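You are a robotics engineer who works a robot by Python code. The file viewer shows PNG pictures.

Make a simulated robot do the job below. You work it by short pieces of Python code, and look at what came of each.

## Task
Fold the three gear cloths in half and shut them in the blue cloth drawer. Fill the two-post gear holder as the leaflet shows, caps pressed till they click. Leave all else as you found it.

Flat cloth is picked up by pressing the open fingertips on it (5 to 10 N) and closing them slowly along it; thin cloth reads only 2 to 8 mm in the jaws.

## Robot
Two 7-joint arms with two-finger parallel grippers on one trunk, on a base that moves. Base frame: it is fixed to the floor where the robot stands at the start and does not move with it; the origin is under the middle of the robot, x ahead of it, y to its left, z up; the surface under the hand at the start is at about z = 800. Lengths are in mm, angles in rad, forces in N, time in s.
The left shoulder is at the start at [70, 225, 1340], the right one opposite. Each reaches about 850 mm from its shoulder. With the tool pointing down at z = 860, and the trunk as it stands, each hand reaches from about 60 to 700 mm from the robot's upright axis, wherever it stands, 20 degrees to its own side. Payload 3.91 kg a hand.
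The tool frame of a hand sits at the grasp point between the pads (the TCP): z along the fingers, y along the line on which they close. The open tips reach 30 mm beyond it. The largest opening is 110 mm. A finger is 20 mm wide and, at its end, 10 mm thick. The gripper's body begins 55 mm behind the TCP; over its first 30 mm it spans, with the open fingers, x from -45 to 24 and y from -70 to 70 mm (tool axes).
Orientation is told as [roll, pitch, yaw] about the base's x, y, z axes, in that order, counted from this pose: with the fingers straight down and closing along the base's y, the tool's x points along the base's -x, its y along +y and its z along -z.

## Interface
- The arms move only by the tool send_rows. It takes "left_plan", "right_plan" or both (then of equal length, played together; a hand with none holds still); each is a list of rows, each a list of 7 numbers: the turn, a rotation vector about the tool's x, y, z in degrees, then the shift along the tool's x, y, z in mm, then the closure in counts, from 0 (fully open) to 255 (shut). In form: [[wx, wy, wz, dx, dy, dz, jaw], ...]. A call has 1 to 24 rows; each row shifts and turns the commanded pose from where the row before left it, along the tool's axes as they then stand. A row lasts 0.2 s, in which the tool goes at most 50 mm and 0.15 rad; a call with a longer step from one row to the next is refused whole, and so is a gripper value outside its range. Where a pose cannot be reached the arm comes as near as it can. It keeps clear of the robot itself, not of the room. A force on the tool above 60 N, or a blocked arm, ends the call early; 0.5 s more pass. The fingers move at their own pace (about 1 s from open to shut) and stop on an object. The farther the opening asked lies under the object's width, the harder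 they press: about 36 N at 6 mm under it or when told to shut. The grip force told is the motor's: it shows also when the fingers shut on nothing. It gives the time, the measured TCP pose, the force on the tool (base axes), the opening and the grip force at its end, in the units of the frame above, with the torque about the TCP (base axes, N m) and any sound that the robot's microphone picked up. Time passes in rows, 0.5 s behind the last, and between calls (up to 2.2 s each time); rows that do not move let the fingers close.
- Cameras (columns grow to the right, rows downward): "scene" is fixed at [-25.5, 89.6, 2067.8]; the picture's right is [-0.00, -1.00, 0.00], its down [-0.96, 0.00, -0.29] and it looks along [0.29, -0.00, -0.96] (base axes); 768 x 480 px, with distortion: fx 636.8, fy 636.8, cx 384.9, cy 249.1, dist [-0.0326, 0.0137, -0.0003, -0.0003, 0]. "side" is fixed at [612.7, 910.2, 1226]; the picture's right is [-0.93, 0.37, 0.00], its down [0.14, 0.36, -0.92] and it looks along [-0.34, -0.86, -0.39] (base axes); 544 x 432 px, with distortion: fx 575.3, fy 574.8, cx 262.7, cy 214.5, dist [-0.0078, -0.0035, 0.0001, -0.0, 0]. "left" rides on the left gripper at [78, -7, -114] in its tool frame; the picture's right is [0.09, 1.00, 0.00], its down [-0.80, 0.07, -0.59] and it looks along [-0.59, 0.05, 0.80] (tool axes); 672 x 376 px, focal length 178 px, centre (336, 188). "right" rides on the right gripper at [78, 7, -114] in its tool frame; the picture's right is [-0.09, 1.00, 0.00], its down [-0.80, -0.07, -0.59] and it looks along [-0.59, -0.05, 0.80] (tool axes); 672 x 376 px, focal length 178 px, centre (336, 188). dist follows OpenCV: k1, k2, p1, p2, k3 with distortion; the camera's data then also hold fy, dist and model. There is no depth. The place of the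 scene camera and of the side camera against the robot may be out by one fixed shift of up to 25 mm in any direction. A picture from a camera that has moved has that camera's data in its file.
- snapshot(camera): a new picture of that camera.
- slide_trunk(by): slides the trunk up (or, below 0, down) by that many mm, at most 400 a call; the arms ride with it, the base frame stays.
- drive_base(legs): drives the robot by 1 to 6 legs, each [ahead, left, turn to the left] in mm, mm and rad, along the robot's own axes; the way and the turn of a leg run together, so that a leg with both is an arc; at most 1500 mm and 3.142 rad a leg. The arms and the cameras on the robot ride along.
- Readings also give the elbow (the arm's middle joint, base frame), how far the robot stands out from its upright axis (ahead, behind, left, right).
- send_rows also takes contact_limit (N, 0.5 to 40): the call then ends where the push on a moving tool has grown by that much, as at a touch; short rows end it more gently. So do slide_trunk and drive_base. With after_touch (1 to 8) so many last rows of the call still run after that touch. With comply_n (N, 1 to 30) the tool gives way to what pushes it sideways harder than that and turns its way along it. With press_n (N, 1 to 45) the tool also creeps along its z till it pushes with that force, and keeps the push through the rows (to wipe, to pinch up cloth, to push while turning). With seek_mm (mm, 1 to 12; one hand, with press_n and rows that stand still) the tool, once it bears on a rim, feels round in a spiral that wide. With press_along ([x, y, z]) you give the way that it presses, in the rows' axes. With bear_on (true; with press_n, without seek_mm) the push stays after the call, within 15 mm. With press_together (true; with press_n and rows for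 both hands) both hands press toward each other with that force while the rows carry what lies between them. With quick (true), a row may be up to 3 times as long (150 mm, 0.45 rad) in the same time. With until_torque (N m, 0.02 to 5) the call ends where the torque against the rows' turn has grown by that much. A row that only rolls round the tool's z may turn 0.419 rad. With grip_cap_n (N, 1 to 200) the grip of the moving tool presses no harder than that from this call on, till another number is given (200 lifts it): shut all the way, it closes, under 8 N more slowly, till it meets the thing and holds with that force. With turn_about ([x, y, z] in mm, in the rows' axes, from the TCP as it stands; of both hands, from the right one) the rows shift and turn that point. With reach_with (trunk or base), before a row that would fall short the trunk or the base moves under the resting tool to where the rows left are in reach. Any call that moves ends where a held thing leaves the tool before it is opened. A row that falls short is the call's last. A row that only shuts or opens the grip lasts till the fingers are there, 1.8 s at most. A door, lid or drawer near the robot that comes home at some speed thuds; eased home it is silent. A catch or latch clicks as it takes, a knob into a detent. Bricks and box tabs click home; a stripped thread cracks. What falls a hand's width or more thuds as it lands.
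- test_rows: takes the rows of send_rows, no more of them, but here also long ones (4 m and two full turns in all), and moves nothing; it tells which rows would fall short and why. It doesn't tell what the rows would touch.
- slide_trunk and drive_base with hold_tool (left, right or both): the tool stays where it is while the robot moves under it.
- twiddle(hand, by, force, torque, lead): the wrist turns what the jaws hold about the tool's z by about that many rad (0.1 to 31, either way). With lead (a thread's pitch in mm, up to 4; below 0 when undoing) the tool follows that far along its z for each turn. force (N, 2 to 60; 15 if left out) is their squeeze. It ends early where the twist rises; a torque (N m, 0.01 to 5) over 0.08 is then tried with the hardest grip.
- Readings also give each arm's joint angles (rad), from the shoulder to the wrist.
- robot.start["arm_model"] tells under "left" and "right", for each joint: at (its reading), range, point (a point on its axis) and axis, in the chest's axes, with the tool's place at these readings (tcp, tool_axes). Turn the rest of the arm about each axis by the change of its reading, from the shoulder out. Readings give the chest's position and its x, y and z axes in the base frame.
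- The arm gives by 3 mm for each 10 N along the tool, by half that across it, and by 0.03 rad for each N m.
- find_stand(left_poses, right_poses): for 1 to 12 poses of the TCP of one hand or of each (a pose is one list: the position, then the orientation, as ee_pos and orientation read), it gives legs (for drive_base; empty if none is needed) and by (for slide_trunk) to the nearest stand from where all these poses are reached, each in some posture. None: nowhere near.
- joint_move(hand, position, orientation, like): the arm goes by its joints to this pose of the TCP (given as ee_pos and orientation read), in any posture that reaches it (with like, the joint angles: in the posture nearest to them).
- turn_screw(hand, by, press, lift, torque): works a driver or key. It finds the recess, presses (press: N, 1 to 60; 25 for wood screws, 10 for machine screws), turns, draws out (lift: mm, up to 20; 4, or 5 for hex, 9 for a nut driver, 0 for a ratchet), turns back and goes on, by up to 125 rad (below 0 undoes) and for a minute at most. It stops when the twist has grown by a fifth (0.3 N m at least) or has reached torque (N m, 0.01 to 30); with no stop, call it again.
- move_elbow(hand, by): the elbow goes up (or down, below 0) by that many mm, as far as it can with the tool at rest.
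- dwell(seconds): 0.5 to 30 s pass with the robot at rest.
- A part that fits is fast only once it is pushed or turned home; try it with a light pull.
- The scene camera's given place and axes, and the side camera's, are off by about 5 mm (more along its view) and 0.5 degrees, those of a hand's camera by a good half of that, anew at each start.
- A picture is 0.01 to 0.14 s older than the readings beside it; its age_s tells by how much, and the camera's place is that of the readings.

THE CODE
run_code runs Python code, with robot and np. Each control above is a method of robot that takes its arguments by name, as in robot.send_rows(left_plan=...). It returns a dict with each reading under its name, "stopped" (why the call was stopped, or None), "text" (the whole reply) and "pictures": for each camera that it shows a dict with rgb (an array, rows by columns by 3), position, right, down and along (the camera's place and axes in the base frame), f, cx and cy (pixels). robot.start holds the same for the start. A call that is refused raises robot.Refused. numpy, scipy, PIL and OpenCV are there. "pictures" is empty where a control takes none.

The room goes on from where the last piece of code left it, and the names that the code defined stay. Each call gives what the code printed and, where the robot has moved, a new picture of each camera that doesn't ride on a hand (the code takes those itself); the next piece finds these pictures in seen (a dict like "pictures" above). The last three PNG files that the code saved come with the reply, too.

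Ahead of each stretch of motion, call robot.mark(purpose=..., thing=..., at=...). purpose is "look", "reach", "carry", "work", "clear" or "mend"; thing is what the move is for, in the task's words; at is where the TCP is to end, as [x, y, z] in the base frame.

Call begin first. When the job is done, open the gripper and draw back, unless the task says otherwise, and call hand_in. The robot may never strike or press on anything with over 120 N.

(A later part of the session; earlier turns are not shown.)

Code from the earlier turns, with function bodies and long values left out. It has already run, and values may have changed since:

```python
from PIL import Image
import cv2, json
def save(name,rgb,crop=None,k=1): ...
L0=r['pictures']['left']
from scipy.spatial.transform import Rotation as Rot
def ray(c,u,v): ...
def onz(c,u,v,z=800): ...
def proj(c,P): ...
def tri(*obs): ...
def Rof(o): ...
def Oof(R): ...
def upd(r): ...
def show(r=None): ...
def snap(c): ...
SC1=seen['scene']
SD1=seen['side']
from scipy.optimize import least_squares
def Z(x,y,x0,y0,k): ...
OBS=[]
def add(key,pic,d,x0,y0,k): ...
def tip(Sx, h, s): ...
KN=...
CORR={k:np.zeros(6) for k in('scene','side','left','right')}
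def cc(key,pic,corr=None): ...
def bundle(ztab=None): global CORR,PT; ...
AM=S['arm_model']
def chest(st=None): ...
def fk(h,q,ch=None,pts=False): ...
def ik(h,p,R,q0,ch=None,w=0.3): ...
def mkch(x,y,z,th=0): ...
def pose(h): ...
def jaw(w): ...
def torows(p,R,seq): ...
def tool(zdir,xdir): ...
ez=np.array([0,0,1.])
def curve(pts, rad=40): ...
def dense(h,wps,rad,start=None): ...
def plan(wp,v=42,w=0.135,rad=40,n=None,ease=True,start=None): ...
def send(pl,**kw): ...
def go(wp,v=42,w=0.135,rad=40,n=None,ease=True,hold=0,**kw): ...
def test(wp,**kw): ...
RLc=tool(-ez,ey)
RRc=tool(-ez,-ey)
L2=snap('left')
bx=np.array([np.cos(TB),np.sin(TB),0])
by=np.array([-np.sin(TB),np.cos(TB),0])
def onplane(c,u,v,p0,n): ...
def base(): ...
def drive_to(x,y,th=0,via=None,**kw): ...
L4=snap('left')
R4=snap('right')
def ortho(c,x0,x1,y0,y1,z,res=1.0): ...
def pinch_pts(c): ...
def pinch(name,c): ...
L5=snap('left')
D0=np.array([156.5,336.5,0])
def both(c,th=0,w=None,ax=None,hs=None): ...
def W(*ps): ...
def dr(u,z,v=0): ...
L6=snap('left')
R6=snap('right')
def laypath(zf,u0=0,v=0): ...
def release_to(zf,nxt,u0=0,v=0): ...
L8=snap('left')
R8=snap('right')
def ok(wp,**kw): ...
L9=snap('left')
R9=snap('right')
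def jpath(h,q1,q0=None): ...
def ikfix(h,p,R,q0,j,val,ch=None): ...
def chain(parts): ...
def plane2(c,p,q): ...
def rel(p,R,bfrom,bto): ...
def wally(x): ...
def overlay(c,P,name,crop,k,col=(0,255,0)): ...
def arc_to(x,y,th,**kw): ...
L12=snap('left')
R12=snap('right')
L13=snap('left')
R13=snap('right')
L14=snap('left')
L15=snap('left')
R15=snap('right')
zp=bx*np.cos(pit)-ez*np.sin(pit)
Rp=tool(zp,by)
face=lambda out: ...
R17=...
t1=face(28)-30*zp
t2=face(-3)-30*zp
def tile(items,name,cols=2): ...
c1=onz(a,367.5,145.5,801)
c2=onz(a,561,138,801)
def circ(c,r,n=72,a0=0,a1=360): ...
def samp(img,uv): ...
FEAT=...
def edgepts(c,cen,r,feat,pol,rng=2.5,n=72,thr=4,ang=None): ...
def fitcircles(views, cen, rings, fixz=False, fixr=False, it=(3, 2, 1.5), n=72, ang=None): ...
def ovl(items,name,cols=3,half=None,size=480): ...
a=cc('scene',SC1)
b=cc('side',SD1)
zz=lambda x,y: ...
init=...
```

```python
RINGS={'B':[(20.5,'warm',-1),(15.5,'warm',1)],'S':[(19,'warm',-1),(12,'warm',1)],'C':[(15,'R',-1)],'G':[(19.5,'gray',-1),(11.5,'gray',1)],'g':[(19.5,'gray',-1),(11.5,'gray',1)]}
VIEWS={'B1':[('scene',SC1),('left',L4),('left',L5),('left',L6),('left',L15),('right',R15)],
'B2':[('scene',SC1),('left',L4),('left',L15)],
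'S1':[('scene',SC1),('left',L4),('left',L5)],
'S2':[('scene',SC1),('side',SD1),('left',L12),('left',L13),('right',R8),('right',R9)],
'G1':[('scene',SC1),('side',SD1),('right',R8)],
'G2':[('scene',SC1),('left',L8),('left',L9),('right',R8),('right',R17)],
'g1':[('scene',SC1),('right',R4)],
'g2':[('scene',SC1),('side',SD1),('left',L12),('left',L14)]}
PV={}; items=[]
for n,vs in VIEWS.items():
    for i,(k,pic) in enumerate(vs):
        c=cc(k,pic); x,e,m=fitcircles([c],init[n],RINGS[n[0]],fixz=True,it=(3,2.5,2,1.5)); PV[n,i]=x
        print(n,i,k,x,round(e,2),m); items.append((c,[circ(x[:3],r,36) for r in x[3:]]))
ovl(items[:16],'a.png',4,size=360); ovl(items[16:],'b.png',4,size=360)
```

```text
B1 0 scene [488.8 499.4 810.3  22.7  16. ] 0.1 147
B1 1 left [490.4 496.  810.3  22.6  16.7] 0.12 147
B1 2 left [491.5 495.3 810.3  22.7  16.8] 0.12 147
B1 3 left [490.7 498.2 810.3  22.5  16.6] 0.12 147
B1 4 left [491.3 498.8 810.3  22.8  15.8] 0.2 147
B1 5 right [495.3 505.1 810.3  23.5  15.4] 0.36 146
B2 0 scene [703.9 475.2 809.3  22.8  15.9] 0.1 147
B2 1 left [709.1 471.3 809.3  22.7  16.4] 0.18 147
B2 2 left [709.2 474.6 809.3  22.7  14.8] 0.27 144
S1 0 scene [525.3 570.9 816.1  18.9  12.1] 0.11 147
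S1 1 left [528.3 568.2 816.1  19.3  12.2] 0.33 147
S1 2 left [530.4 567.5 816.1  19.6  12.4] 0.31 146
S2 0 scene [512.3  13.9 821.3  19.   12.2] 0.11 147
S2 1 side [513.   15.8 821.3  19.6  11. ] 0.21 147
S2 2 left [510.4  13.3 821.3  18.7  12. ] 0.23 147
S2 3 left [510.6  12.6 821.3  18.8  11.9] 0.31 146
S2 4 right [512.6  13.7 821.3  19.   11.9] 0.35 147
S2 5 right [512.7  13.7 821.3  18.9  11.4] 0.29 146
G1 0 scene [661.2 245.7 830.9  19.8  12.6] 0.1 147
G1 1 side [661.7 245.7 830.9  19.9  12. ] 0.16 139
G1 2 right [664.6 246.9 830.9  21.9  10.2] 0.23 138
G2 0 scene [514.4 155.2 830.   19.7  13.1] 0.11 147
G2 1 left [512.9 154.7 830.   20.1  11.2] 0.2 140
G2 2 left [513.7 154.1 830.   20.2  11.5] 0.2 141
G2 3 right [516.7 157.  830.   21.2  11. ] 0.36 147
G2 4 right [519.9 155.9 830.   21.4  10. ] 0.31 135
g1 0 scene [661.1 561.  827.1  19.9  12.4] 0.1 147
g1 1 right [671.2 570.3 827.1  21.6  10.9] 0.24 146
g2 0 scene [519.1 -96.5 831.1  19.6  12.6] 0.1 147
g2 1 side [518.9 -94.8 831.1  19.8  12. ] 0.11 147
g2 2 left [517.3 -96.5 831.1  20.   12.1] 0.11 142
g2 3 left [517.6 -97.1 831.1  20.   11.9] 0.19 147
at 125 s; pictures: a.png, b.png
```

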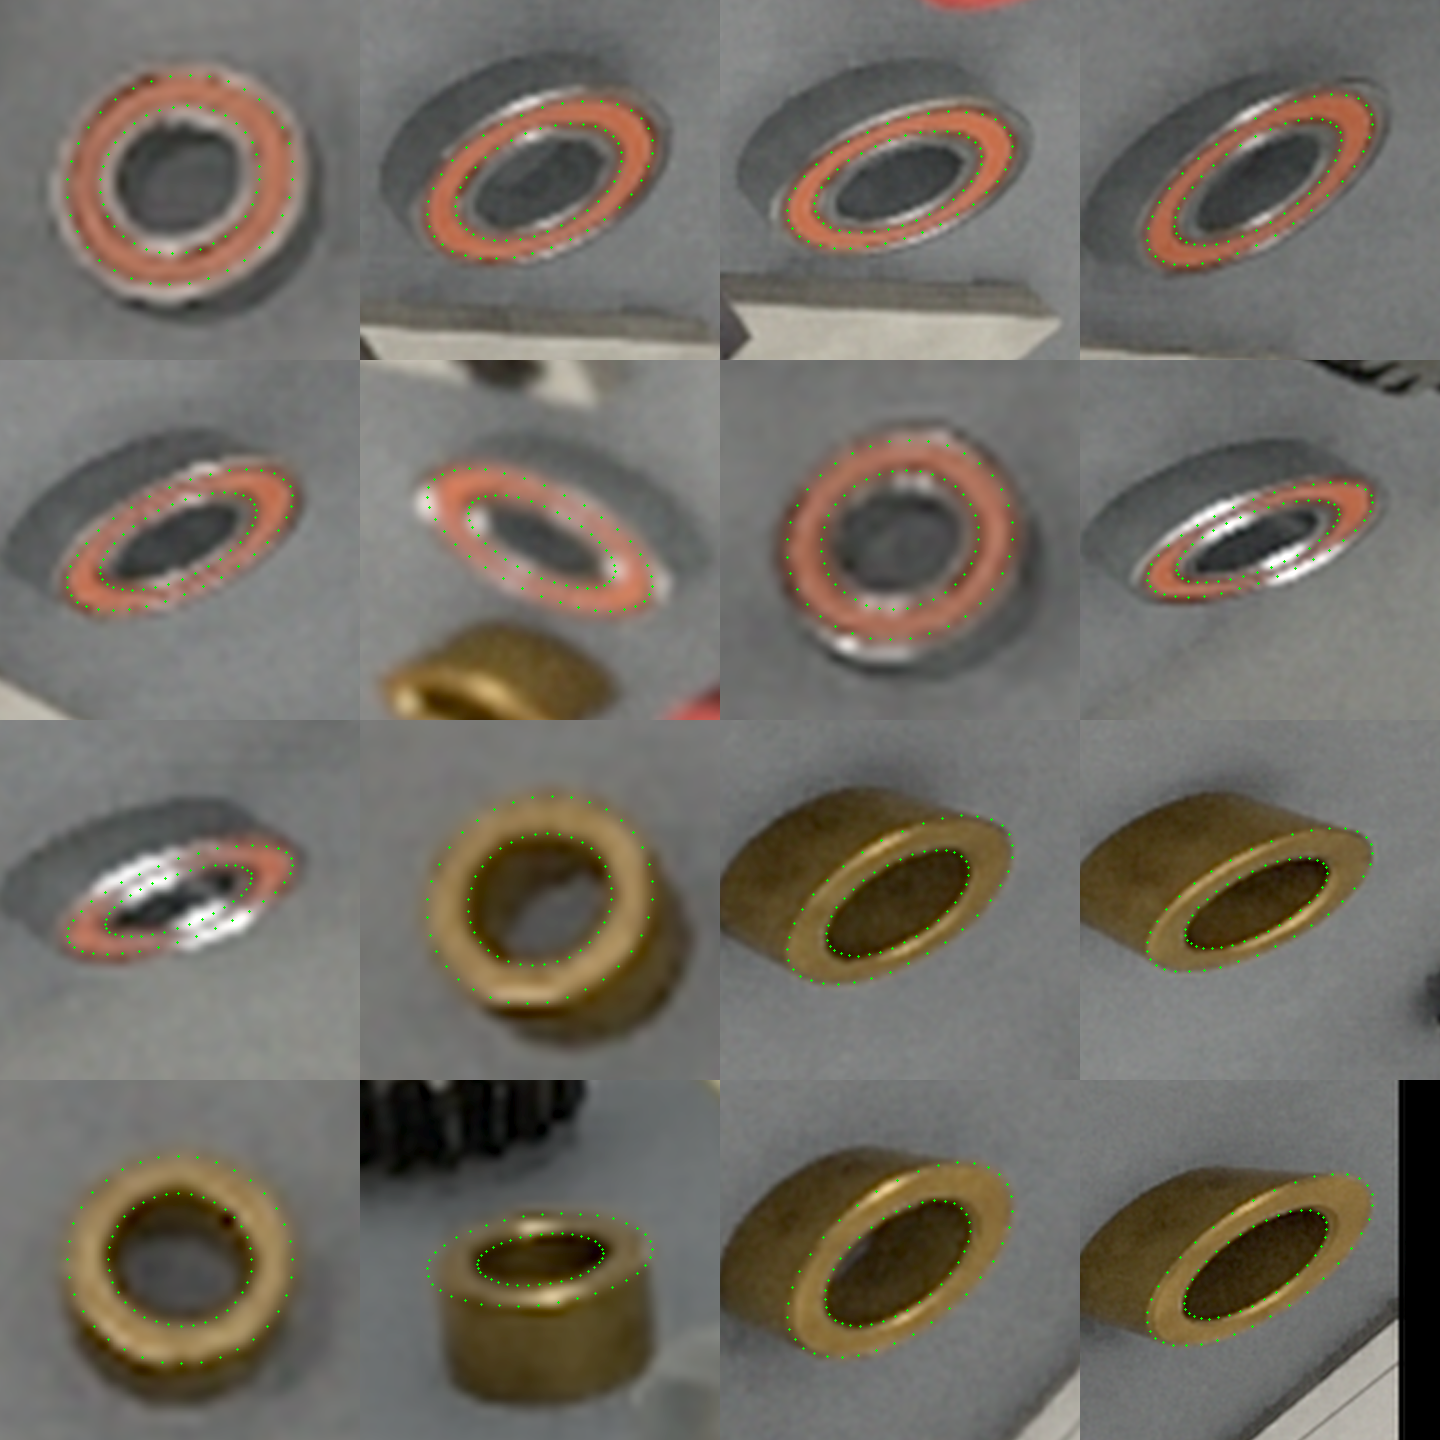

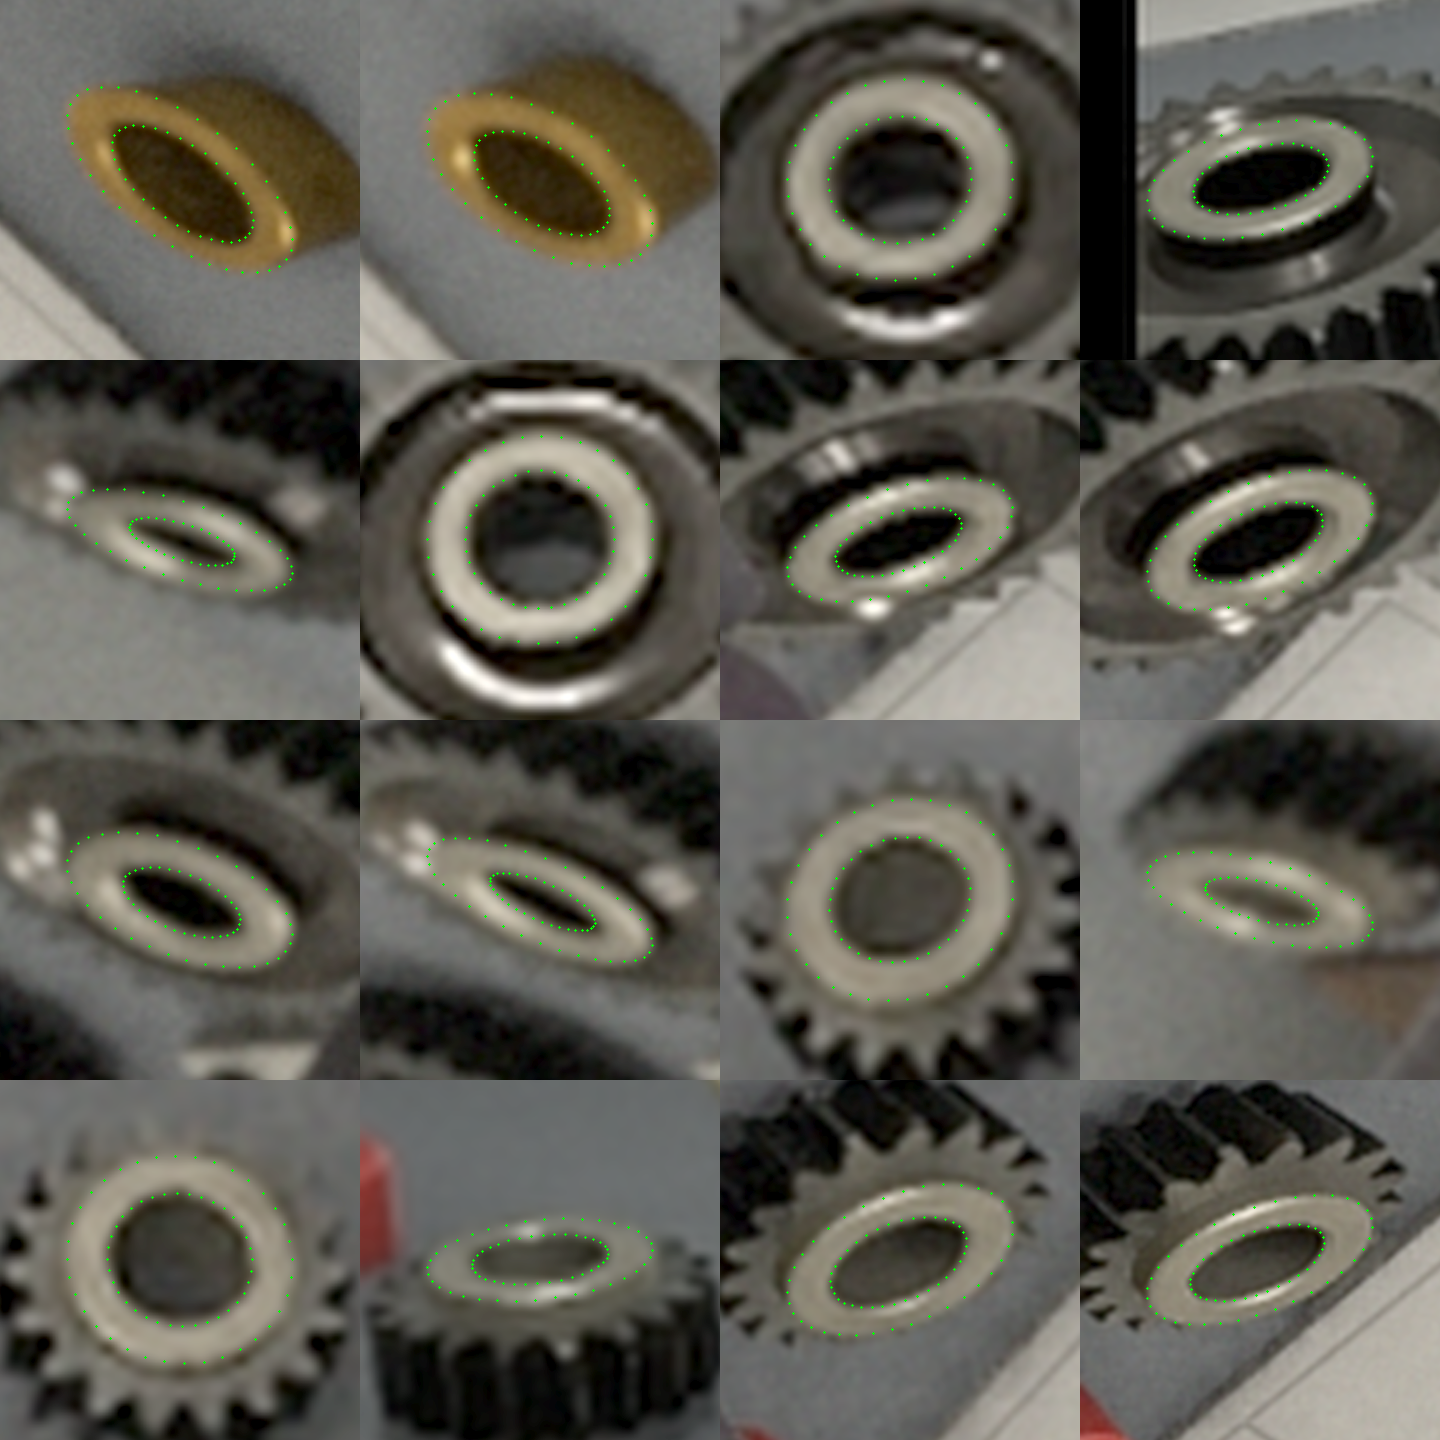

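```python
OBS=[o for o in OBS if not o[2].startswith('p_#')]
for n,vs in VIEWS.items():
    for i,(k,pic) in enumerate(vs):
        u,v=proj(cc(k,pic),PV[n,i][:3])[0]; OBS.append((k,pic,'p_#'+n,u,v))
def cc(key,pic,corr=None):
    x=(corr or CORR)[key]; c=dict(pic); M=np.array([pic['right'],pic['down'],pic['along']],float).T
    u,_,vt=np.linalg.svd(M); M=u@vt
    c['position']=np.array(pic['position'])+(M@x[:3] if key in('left','right') else x[:3])
    M=M@Rot.from_rotvec(x[3:6]).as_matrix(); c['right'],c['down'],c['along']=M.T
    if len(x)>6:
        c['f']=pic['f']*(1+x[6])
        if 'fy' in pic: c['fy']=pic['fy']*(1+x[6])
    return c
def bundle(fs=0.01):
    global CORR,PT
    names=sorted({o[2] for o in OBS if o[2] not in KN}); keys=list(CORR)
    x0=[0]*31+[801.]
    for n in names:
        ob=[(o[1],o[3],o[4]) for o in OBS if o[2]==n]
        x0+=list(PT[n] if n in PT else tri(*ob)[0])
    pics={}
    for o in OBS: pics.setdefault(id(o[1]),[]).append(o)
    def res(x,full=False):
        co={k:x[7*i:7*i+7] for i,k in enumerate(keys)}; sh=x[28:31]; z=x[31]
        P={n:x[32+3*i:35+3*i] for i,n in enumerate(names)}; P.update(KN); e=[]; lab=[]
        for os_ in pics.values():
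            k=os_[0][0]; d=proj(cc(k,os_[0][1],co),[P[o[2]] for o in os_])-np.array([o[3:5] for o in os_])
            sg=np.array([({'scene':0.15,'side':0.3}.get(k,0.4)) if '#' in o[2] else (1.2 if o[2] in KN else 0.4 if k=='scene' else 0.7) for o in os_])
            e+=list((d/sg[:,None]).ravel()); lab+=[(k,o[2],dd) for o,dd in zip(os_,d)]
        for k in keys:
            f=k in('scene','side')
            e+=list((co[k][:3]-(sh if f else 0))/(6 if f else 2.5))+list(co[k][3:6]/(0.008 if f else 0.005))+[co[k][6]/fs]
        e+=list(sh/14); e.append((z-801.3)/0.5)
        e+=[(P[n][2]-z)/0.4 for n in names if not n.startswith('p_')]
        for a_,b_ in(('B1','B2'),('S1','S2'),('G1','G2'),('g1','g2')): e.append((P['p_#'+a_][2]-P['p_#'+b_][2])/0.1)
        return (co,P,z,lab) if full else np.array(e)
    s=least_squares(res,np.array(x0),loss='soft_l1',x_scale='jac'); CORR,PT,z,lab=res(s.x,True)
    print('cost',round(s.cost,1),'z',round(z,1),{k:(v[:3],np.degrees(v[3:6]).round(2).tolist(),round(v[6],4)) for k,v in CORR.items()})
    print('big',[l for l in lab if np.abs(l[2]).max()>0.9])
bundle(1e-4); print({k:v for k,v in PT.items() if k.startswith('p_')})
bundle(0.02); print({k:v for k,v in PT.items() if k.startswith('p_')})
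```

```text
cost 30.1 z 801.4 {'scene': (array([ -4.8,  -3.6, -12.7]), [-0.09, -0.29, -0.2], np.float64(0.0)), 'side': (array([ -0.3, -15.9,  -7.8]), [-0.03, 0.4, 0.25], np.float64(-0.0)), 'left': (array([ 0.7, -1.7, -8.5]), [-0.25, -0.18, -0.08], np.float64(0.0)), 'right': (array([-1.4, -1.1,  0.6]), [-0.02, -0.51, 0.06], np.float64(0.0))}
big [('side', 'k6', array([-1. , -0.1])), ('left', 'wFL', array([-0.9,  0.4])), ('side', 'k1', array([-1.4, -1.5])), ('side', 'k2', array([-1. , -0.3])), ('right', 'gFR', array([-1.3, -0. ]))]
{'p_#B1': array([487.6, 499. , 814.5]), 'p_#B2': array([702.2, 475. , 814.5]), 'p_#G1': array([661.9, 246. , 831.4]), 'p_#G2': array([514.1, 155.1, 831.5]), 'p_#S1': array([523.8, 570.2, 821. ]), 'p_#S2': array([512.7,  13.8, 821. ]), 'p_#g1': array([659.8, 560.8, 831.5]), 'p_#g2': array([519. , -96.5, 831.5]), 'p_dr': array([176.8, 124.8, 650.1]), 'p_red': array([475.3, 409.4, 812.3]), 'p_top1': array([519.9, 383.7, 933.7]), 'p_top2': array([523.9, 298.9, 933.2])}
cost 29.3 z 801.4 {'scene': (array([ -5.7,  -3.4, -10.8]), [-0.08, -0.28, -0.2], np.float64(0.0017)), 'side': (array([ -0.6, -17.1,  -8.3]), [-0.03, 0.41, 0.26], np.float64(-0.0019)), 'left': (array([ 0.6, -1.8, -9. ]), [-0.29, -0.18, -0.08], np.float64(0.0023)), 'right': (array([-1.4, -1.1,  0.1]), [-0.05, -0.52, 0.07], np.float64(0.0023))}
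big [('side', 'gFL', array([-0.2,  0.9])), ('side', 'k5', array([-1. ,  0.2])), ('side', 'k6', array([-1.1, -0.1])), ('left', 'wFL', array([-0.9,  0.3])), ('side', 'k1', array([-1.2, -1.4])), ('side', 'k2', array([-0.9, -0.3])), ('right', 'gFR', array([-1.3,  0. ])), ('right', 'gFL', array([-1. ,  0.3]))]
{'p_#B1': array([487.6, 498.9, 814.5]), 'p_#B2': array([702.1, 474.9, 814.5]), 'p_#G1': array([661.9, 246. , 831.5]), 'p_#G2': array([514. , 155.1, 831.5]), 'p_#S1': array([523.8, 570.2, 821.1]), 'p_#S2': array([512.7,  13.8, 821.1]), 'p_#g1': array([659.8, 560.8, 831.6]), 'p_#g2': array([519. , -96.5, 831.6]), 'p_dr': array([177. , 124.8, 649.8]), 'p_red': array([475.4, 409.3, 812.2]), 'p_top1': array([519.9, 383.7, 933.8]), 'p_top2': array([523.9, 298.9, 933.3])}
at 125 s; pictures: none, as the robot has not moved
```

```python
bundle(1e-4)
PART={k[3:]:v.copy() for k,v in PT.items() if k.startswith('p_#')}
def sil(c,x,y,r,zs):
    d=np.array([x,y])-c['position'][:2]; L=np.linalg.norm(d); d/=L; nn=np.array([-d[1],d[0]]); s=r/L
    return [np.array([[*(np.array([x,y])+r*(sg*nn*np.sqrt(1-s*s)-d*s)),z] for z in zs]) for sg in(1,-1)]
def fitpost(views,x0,fixr=False,rngs=(3,2,1.5),thr=5):
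    x=np.array(x0,float)
    for rng in rngs:
        E=[]
        for c,zs in views:
            img=c['rgb'].astype(np.float32); S_=sil(c,*x,zs)
            for j in(0,1):
                uv=proj(c,S_[j]); t=uv[-1]-uv[0]; t/=np.linalg.norm(t); nr=np.array([t[1],-t[0]]); s=np.arange(-rng-.5,rng+.51,0.1)
                pr=np.mean([samp(img,uv[:,None]+o*t+s[None,:,None]*nr) for o in(-1,0,1)],axis=0); g=np.linalg.norm(pr[:,10:]-pr[:,:-10],axis=2); k=g.argmax(1); okk=(g.max(1)>thr)&(k>0)&(k<g.shape[1]-1)
                E.append((c,zs,j,(uv+s[5:-5][k][:,None]*nr)[okk],nr,okk))
        f=lambda y:np.concatenate([(proj(c,sil(c,*y,zs)[j])[okk]-p)@nr for c,zs,j,p,nr,okk in E]+[[(y[2]-x0[2])*(100 if fixr else 0.001)]])
        s=least_squares(f,x,loss='cauchy',f_scale=0.4); x=s.x
    return x,round(float(np.median(np.abs(s.fun))),2)
zs=np.linspace(820,920,30); zl=np.linspace(818,870,20)
a=cc('scene',SC1); b=cc('side',SD1)
V1=[(a,zs),(b,np.linspace(818,880,20)),(cc('right',R4),zs),(cc('left',L2),zs),(cc('left',L6),zs),(cc('right',R6),zs),(cc('left',L15),zs)]
V2=[(a,zs),(cc('left',L9),np.linspace(818,850,15)),(cc('right',R4),zl),(cc('left',L2),zs),(cc('left',L6),zs),(cc('right',R6),zs),(cc('left',L8),zl)]
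P1,e1=fitpost(V1,[520,383.7,11.5]); P2,e2=fitpost(V2,[524,299,11.5]); print(P1.round(2).tolist(),e1,P2.round(2).tolist(),e2,np.linalg.norm(P1[:2]-P2[:2]))
it=[]
for c in(b,cc('left',L2),cc('right',R4),cc('left',L6)):
    it.append((c,sil(c,*P1,np.linspace(812,930,20))+[circ([*P1[:2],812],P1[2],24),circ([*P1[:2],934],P1[2]-3,24)]))
for n,c,R_ in(('G2',a,50),('G2',cc('left',L9),50),('G1',b,50),('g2',a,32),('g2',cc('left',L14),32)):
    p=PART[n]; it.append((c,[circ([p[0],p[1],826],R_,90),circ([p[0],p[1],806],R_,90)]))
ovl(it,'a.png',3,size=500)
```

```text
cost 30.1 z 801.4 {'scene': (array([ -4.8,  -3.6, -12.7]), [-0.09, -0.29, -0.2], np.float64(0.0)), 'side': (array([ -0.3, -15.9,  -7.8]), [-0.03, 0.4, 0.25], np.float64(-0.0)), 'left': (array([ 0.7, -1.7, -8.5]), [-0.25, -0.18, -0.08], np.float64(0.0)), 'right': (array([-1.4, -1.1,  0.6]), [-0.02, -0.51, 0.06], np.float64(0.0))}
big [('side', 'k6', array([-1. , -0.1])), ('left', 'wFL', array([-0.9,  0.4])), ('side', 'k1', array([-1.4, -1.5])), ('side', 'k2', array([-1. , -0.3])), ('right', 'gFR', array([-1.3, -0. ]))]
[520.34, 384.23, 11.69] 0.12 [524.17, 299.11, 11.75] 0.2 85.2072919609573
at 125 s; pictures: a.png
```

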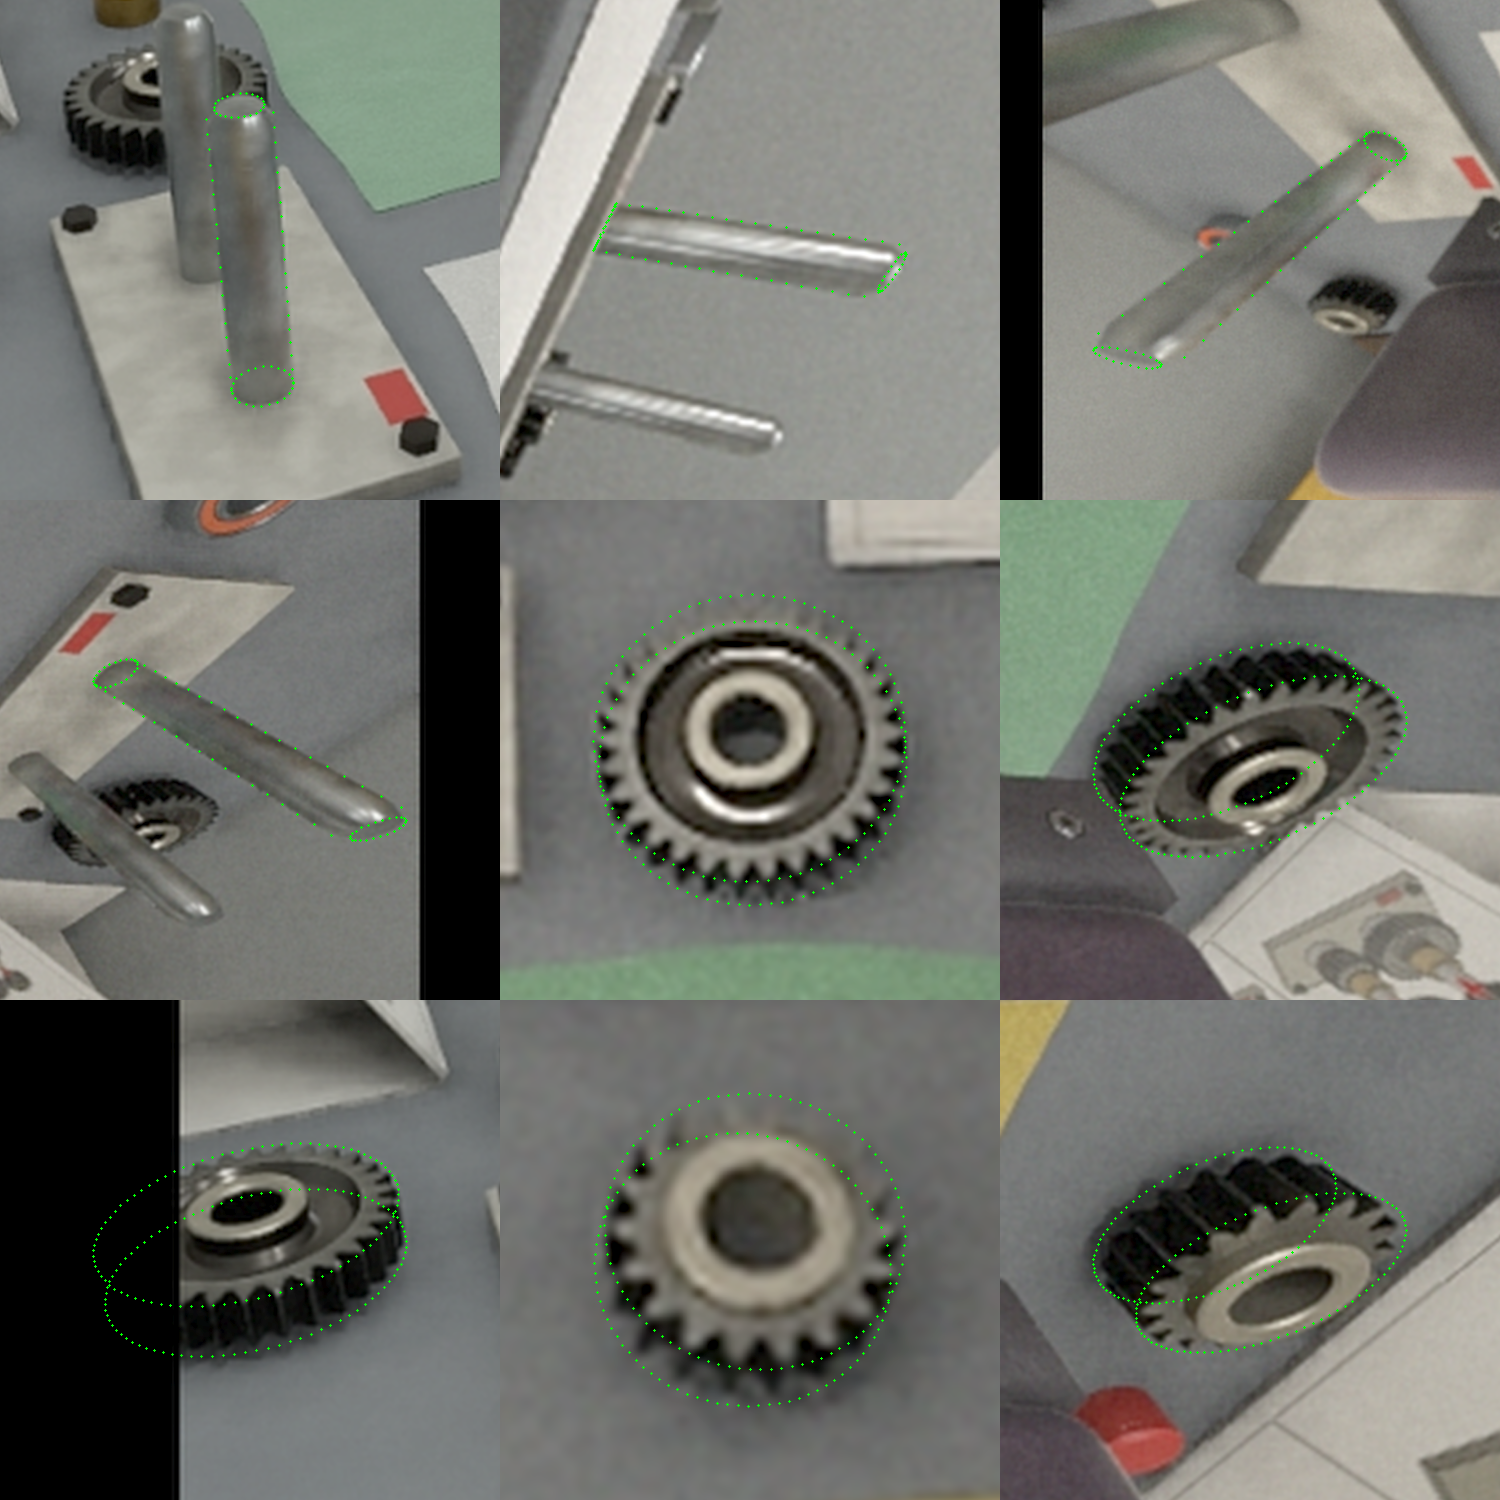

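```python
a=cc('scene',SC1)
print('leg foot',onz(a,237,371.5,0),onz(a,226,373,0),onz(a,241,366,0))
print('box rim corner',tri((a,100,196),(cc('right',R15),127,270)),tri((a,109,85),(cc('right',R15),0,255)))
print('leaflet top',[onplane(a,361,9,[587.2,130.5,801],by),onplane(cc('side',SD1),0,140,[587.2,130.5,801],by)])
for n,vs in(('C1',[('scene',SC1),('left',L4),('left',L5),('right',R15)]),('C2',[('scene',SC1),('right',R12),('right',R13)])):
    ob=[]
    for k,pic in vs:
        c=cc(k,pic); x,e,m=fitcircles([c],[*(init[n][:2]+([-2.5,0] if n=='C1' else [0,0])),819.5],[(14.5,'R',-1)],fixz=True,it=(3,2.5,2,1.5)); ob.append((c,*proj(c,x[:3])[0])); print(n,k,x,e)
    PART[n]=tri(*ob)[0]; print(n,tri(*ob))
lean=np.radians(32); RB=tool(bx*np.sin(lean)-ez*np.cos(lean),bx)
def bestq(h,p,R,ch,q0):
    rg=np.array(AM[h]['range'])
    def f(q):
        a_,B=fk(h,q,ch); lim=-0.10-0.25*max(0,q[0]-0.35)
        return np.r_[a_-p,200*Rot.from_matrix(B@R.T).as_rotvec(),300*max(0,lim-q[1]),300*max(0,abs(q[5])-1.9),300*max(0,abs(q[6])-2.85),300*max(0,0.5-q[3]),300*max(0,abs(q[4])-1.38),0.5*(q-q0)]
    s=least_squares(f,q0,bounds=(rg[:,0],rg[:,1]),max_nfev=80); return s.x,np.linalg.norm(s.fun[:11])
v3=lambda p,z:np.array([p[0],p[1],z],float)
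for st in[(70,215,1339),(80,215,1375)]:
    ch=mkch(st[0]+6,st[1],st[2]); print(st)
    for nm,p,R in[('B1',v3(PART['B1'],825)-12*bx,RB),('B2',v3(PART['B2'],825)-12*bx,RB),('P1hi',v3(P1,975)-12*bx,RB),('P2lo',v3(P2,837)-12*bx,RB),('G1',v3(PART['G1'],842),RLc),('g1',v3(PART['g1'],842),RLc),('P1',v3(P1,990),RLc),('C1',v3(PART['C1'],836),RLc)]:
        q,e=bestq('left',p,R,ch,np.array([0.2,0,-0.3,1.4,0,-1.5,-1.3 if R is RLc else -2.7])); print(' L',nm,q.round(2).tolist(),round(e))
    for nm,p in[('g2',v3(PART['g2'],842)),('C2',v3(PART['C2'],836)),('G2',v3(PART['G2'],842)),('P2hi',v3(P2,990)),('P2lo',v3(P2,880))]:
        q,e=bestq('right',p,RRc,ch,np.array([1.1,0.3,-1.6,1.2,-1.2,-0.3,0.6])); print(' R',nm,q.round(2).tolist(),round(e),fk('right',q,ch,True)[2][3])
```

```text
leg foot [187.7 567.7   0. ] [182.7 602.7   0. ] [205.2 556.1   0. ]
box rim corner (array([440.8, 660.6, 878.7]), [2.0, 2.0]) (array([686.6, 688.4, 871.5]), [11.8, 11.8])
leaflet top [array([790.7, 140.3, 994.4]), array([ 652.5,  133.6, 1029.5])]
C1 scene [458.5 563.  819.5  14.7] 0.13133457998323553
C1 left [459.3 563.6 819.5  15.7] 0.13690287547364968
C1 left [459.4 563.6 819.5  15.7] 0.1518070096536284
C1 right [462.  565.1 819.5  17. ] 0.37424591905087823
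C1 (array([459.3, 563.3, 819.9]), [1.0, 0.4, 0.4, 1.4])
C2 scene [ 550.5 -193.6  819.5   14.5] 0.10479930063585986
C2 right [ 552.1 -194.1  819.5   15.9] 0.28179531131902086
C2 right [ 552.4 -195.5  819.5   16.6] 0.3114178627846494
C2 (array([ 551.6, -194.5,  819.3]), [1.3, 0.5, 1.2])
(70, 215, 1339)
 L B1 [-0.48, 0.22, 0.07, 1.87, -0.21, -0.82, -2.79] 0
 L B2 [0.26, 0.17, -0.1, 1.18, -0.17, -0.86, -2.82] 0
 L P1hi [-0.23, 0.39, -0.36, 2.2, 0.07, -1.35, -2.65] 0
 L P2lo [-0.04, 0.32, -0.81, 1.72, 0.5, -1.05, -2.71] 0
 L G1 [0.68, -0.18, -0.3, 0.68, -0.27, -1.37, -0.92] 0
 L g1 [0.55, 0.15, 0.2, 0.87, -0.2, -1.44, -1.59] 0
 L P1 [0.04, -0.01, -0.14, 1.95, 0.0, -1.93, -1.4] 18
 L C1 [-0.12, -0.06, 0.42, 1.71, -0.21, -1.59, -1.75] 0
 R g2 [1.05, 0.93, -1.62, 1.46, -1.07, -0.25, 0.44] 0 [ 311.5 -240.2 1241.7]
 R C2 [1.08, 0.94, -1.64, 1.16, -1.03, -0.08, 0.18] 0 [ 311.6 -242.6 1247.7]
 R G2 [1.04, 0.33, -1.6, 1.32, -1.24, -0.43, 0.89] 0 [ 392.5  -90.8 1192.8]
 R P2hi [1.48, -0.08, -1.75, 1.23, -1.38, -0.03, 1.29] 0 [ 437.9   32.4 1309.6]
 R P2lo [1.11, -0.13, -1.57, 0.93, -1.33, -0.39, 0.98] 0 [ 406.9   45.7 1208.9]
(80, 215, 1375)
 L B1 [-0.48, 0.26, 0.0, 1.76, -0.15, -0.72, -2.78] 0
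 L B2 [0.26, 0.18, -0.14, 1.08, -0.14, -0.76, -2.81] 0
 L P1hi [-0.27, 0.44, -0.42, 2.14, 0.17, -1.24, -2.67] 0
 L P2lo [-0.09, 0.27, -0.77, 1.62, 0.5, -0.93, -2.74] 0
 L G1 [0.69, -0.19, -0.34, 0.55, -0.25, -1.25, -0.92] 0
 L g1 [0.54, 0.16, 0.18, 0.77, -0.21, -1.34, -1.57] 0
 L P1 [0.01, -0.0, -0.15, 1.9, 0.0, -1.9, -1.39] 3
 L C1 [-0.14, -0.04, 0.42, 1.63, -0.27, -1.48, -1.7] 0
 R g2 [1.0, 0.89, -1.66, 1.4, -0.98, -0.25, 0.41] 0 [ 322.3 -233.2 1263.8]
 R C2 [1.03, 0.9, -1.68, 1.1, -0.95, -0.06, 0.16] 0 [ 324.1 -234.2 1268.7]
 R G2 [0.98, 0.31, -1.63, 1.26, -1.15, -0.45, 0.83] 0 [ 394.4  -84.9 1212.9]
 R P2hi [1.36, -0.08, -1.71, 1.2, -1.38, -0.15, 1.24] 0 [ 442.5   31.5 1310.6]
 R P2lo [1.04, -0.14, -1.6, 0.87, -1.26, -0.42, 0.92] 0 [ 406.2   50.4 1227.1]
at 125 s; pictures: none, as the robot has not moved
```

```python
lean=np.radians(31); RB=tool(bx*np.sin(lean)-ez*np.cos(lean),bx)
def bpose(xy,zb): # TCP for a bearing whose underside is at zb
    return v3(xy,zb+7.2)+3*bx-30*RB[:,2]
ZT=800.3
S3=np.array([85,205.]); dB=np.r_[S3-base()[:2],35]
hov=bpose(PART['B1'],ZT)+[0,0,50]
p,R=pose('left')
wp={'left':[(p-zp*55-bx*25,R,15),(hov-dB,RB,68)]}
if ok(wp,v=30):
    robot.mark(purpose='reach',thing='bearing',at=hov.tolist())
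    r=go(wp,v=32); show()
    if not r['stopped']:
        r=upd(robot.slide_trunk(by=35))
        drive_to(*S3); show()
L19=snap('left'); R19=snap('right'); save('b.png',L19['rgb'],k=2); save('c.png',R19['rgb'],k=2)
```

```text
>> left joints allow a turn about the tool's z of: [1.571, -6.109]
t 129.4 stopped None base [-426.1, 305.1, -0.009] chest [-425.1, 307.2, 1338.6]
left [-34.5, 599.2, 849.7] [-0.002, 0.538, -3.1] F [0.3, 1.9, 1.1] w 67.1 g 0.2 q [0.319, 1.271, -1.237, 1.981, -0.127, -0.73, -1.541] el [-313.0, 811.0, 1240.0]
right [-9.7, 70.4, 959.9] [0.0, -0.007, 1.599] F [1.3, -1.3, -0.2] w 60.9 g 0.0 q [-0.021, 0.166, -0.155, 1.976, 0.449, -1.962, -1.869] el [-348.0, 34.0, 1042.0]
t 134.6 stopped None base [99.4, 209.1, -0.004] chest [101.6, 208.5, 1373.6]
left [489.6, 504.1, 884.9] [-0.002, 0.538, -3.089] F [0.4, 1.3, 1.9] w 67.1 g 0.0 q [0.342, 1.272, -1.26, 1.981, -0.127, -0.73, -1.532] el [210.0, 713.0, 1275.0]
right [519.2, -24.0, 994.5] [0.002, -0.007, 1.607] F [0.2, -1.3, 0.8] w 60.9 g 0.1 q [-0.021, 0.164, -0.154, 1.976, 0.447, -1.962, -1.868] el [180.0, -64.0, 1077.0]
at 135 s; pictures: scene, side, b.png, c.png
```

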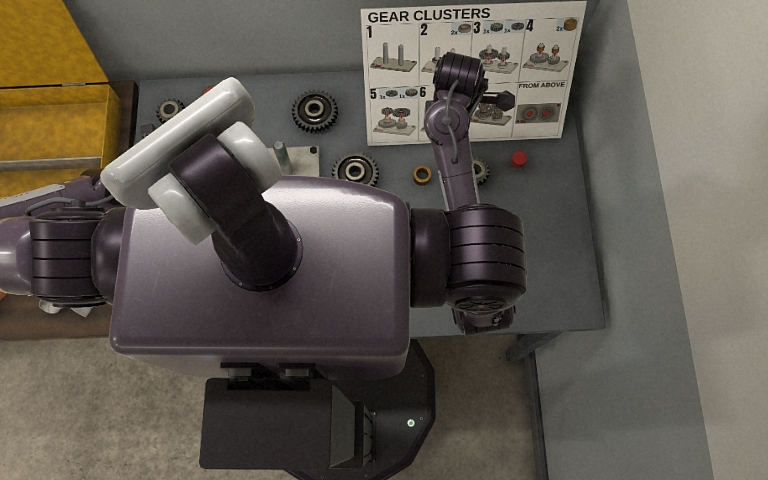

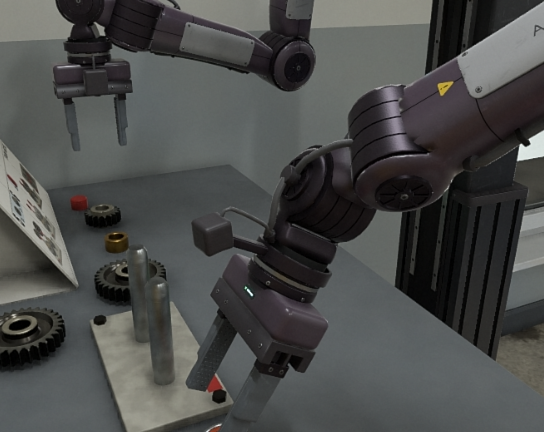

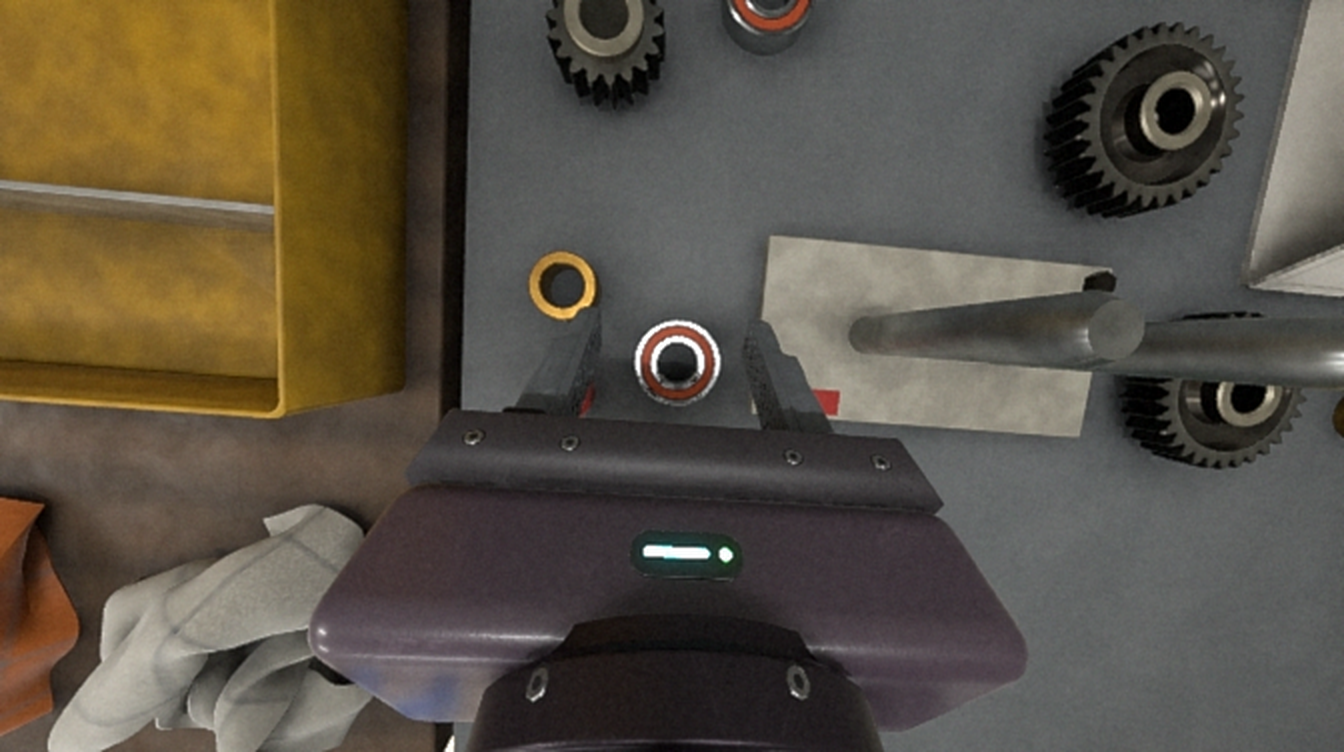

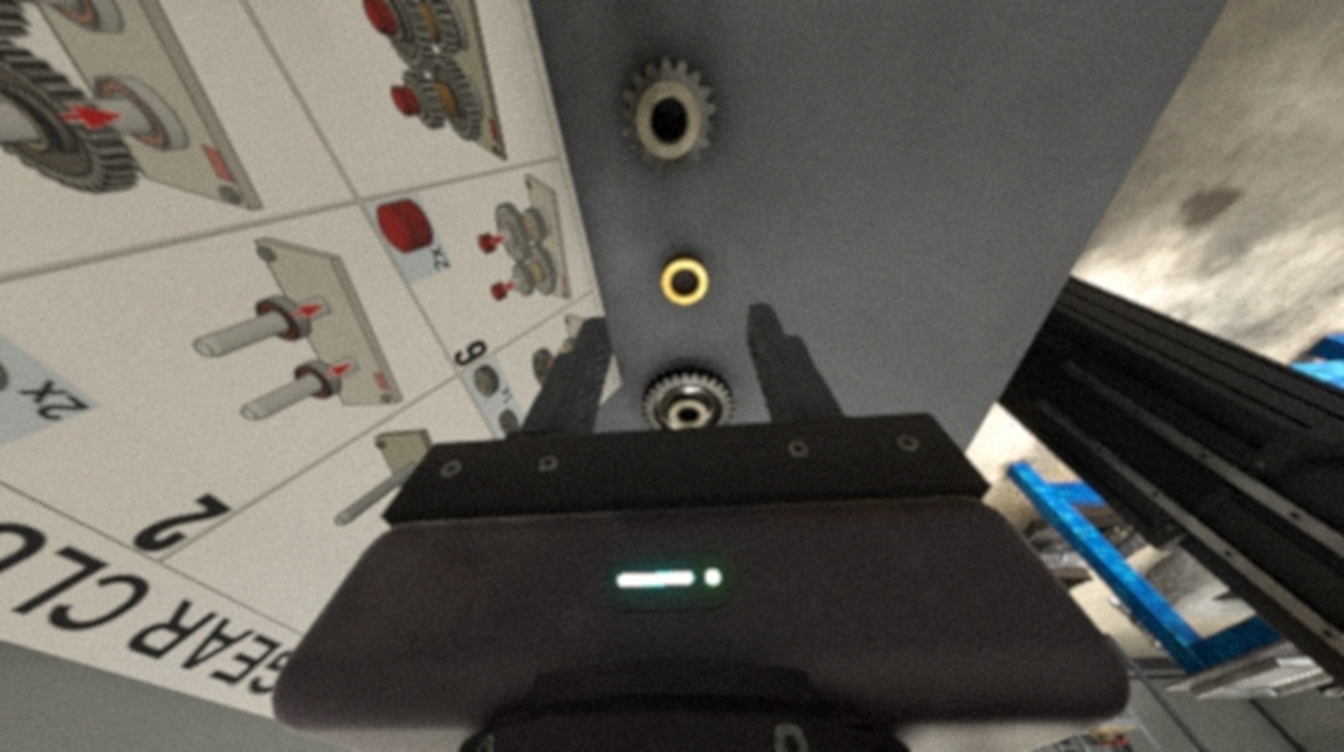

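```python
def look(k,pic,n,addobs=True,cen=None):
    c=cc(k,pic); rings={'B':[(22.7,'warm',-1),(16.3,'warm',1)],'S':[(19,'warm',-1),(12.2,'warm',1)],'C':[(15.2,'R',-1)],'G':[(20,'gray',-1),(12,'gray',1)],'g':[(20,'gray',-1),(12,'gray',1)]}[n[0]]
    x,e,m=fitcircles([c],PART[n] if cen is None else cen,rings,fixz=True,it=(3,2.5,2,1.5))
    print(n,k,x,'d',x[:2]-(PART[n] if cen is None else np.array(cen))[:2],round(e,2),m)
    if addobs: OBS.append((k,pic,'p_#'+n,*proj(c,x[:3])[0]))
    return x
for n in('B1','S1','G1'): look('left',L19,n)
for n in('g2','S2'): look('right',R19,n)
bundle(1e-4)
for k,v in PT.items():
    if k.startswith('p_#'): PART[k[3:]]=v.copy()
print(PART)
c=cc('left',L19); print(fitpost([(c,np.linspace(818,920,30)),(cc('scene',SC1),zs),(cc('left',L6),zs),(cc('left',L2),zs)],P1))
x,e,m=fitcircles([c],[*P1[:2],933],[(8,'gray',-1)],fixz=True); print(x,e)
ovl([(c,[circ([*P1[:2],933],8,36),circ([*P1[:2],924],11.7,36)]),(c,[circ(PART['B1'],26,36),circ(PART['B1'],12.5,36)])],'a.png',2,size=600)
gp=bpose(PART['B1'],ZT)
print(ok({'left':[(gp,RB),(gp+[0,0,150],RB),(bpose(P1,945),RB),(bpose(P1,812),RB),(bpose(P1,945),RB),(bpose(PART['B2'],900),RB),(bpose(PART['B2'],ZT),RB),(bpose(PART['B2'],950),RB),(bpose(P2,945),RB),(bpose(P2,812),RB)]},v=80,rad=0,ease=False))
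```

```text
B1 left [486.5 497.3 814.5  21.9  16.8] d [-1.1 -1.7] 0.22 147
S1 left [522.4 568.6 821.   18.7  12.7] d [-1.4 -1.5] 0.15 143
G1 left [660.1 245.3 831.4  20.1  11.8] d [-1.8 -0.6] 0.2 142
g2 right [519.9 -96.5 831.5  19.8  11.8] d [0.9 0. ] 0.22 146
S2 right [513.4  13.9 821.   20.2  10.6] d [0.7 0. ] 0.24 147
cost 36.4 z 800.9 {'scene': (array([ -4.3,  -3.8, -13.2]), [-0.14, -0.29, -0.21], np.float64(0.0)), 'side': (array([ -1.1, -16.3,  -8.6]), [-0.02, 0.39, 0.19], np.float64(-0.0)), 'left': (array([-0.3, -2.1, -8. ]), [-0.22, -0.18, -0.07], np.float64(0.0)), 'right': (array([-0.7, -1.5,  1.1]), [0.03, -0.51, 0.06], np.float64(0.0))}
big [('side', 'k6', array([-1. , -0.1])), ('right', 'yNL', array([-0.9, -0.1])), ('right', 'yNR', array([-1.4,  0.2])), ('side', 'k1', array([-1.9, -1.5])), ('side', 'k2', array([-1.5, -0.4])), ('right', 'gFR', array([-1.4,  0.1])), ('right', 'gFL', array([-1. ,  0.6]))]
{'B1': array([486.9, 498.8, 813.7]), 'B2': array([701.3, 474.8, 813.7]), 'G1': array([661.1, 245.8, 830.5]), 'G2': array([513.4, 154.9, 830.5]), 'S1': array([523. , 570. , 820.2]), 'S2': array([512.1,  13.7, 820.2]), 'g1': array([659.1, 560.7, 830.5]), 'g2': array([518.6, -96.7, 830.5]), 'C1': array([459.3, 563.3, 819.9]), 'C2': array([ 551.6, -194.5,  819.3])}
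(array([519.2, 384.2,  11.7]), 0.12)
[519.4 383.8 933.    8.5] 0.19532548086552304
True
at 135 s; pictures: scene, side, a.png
```

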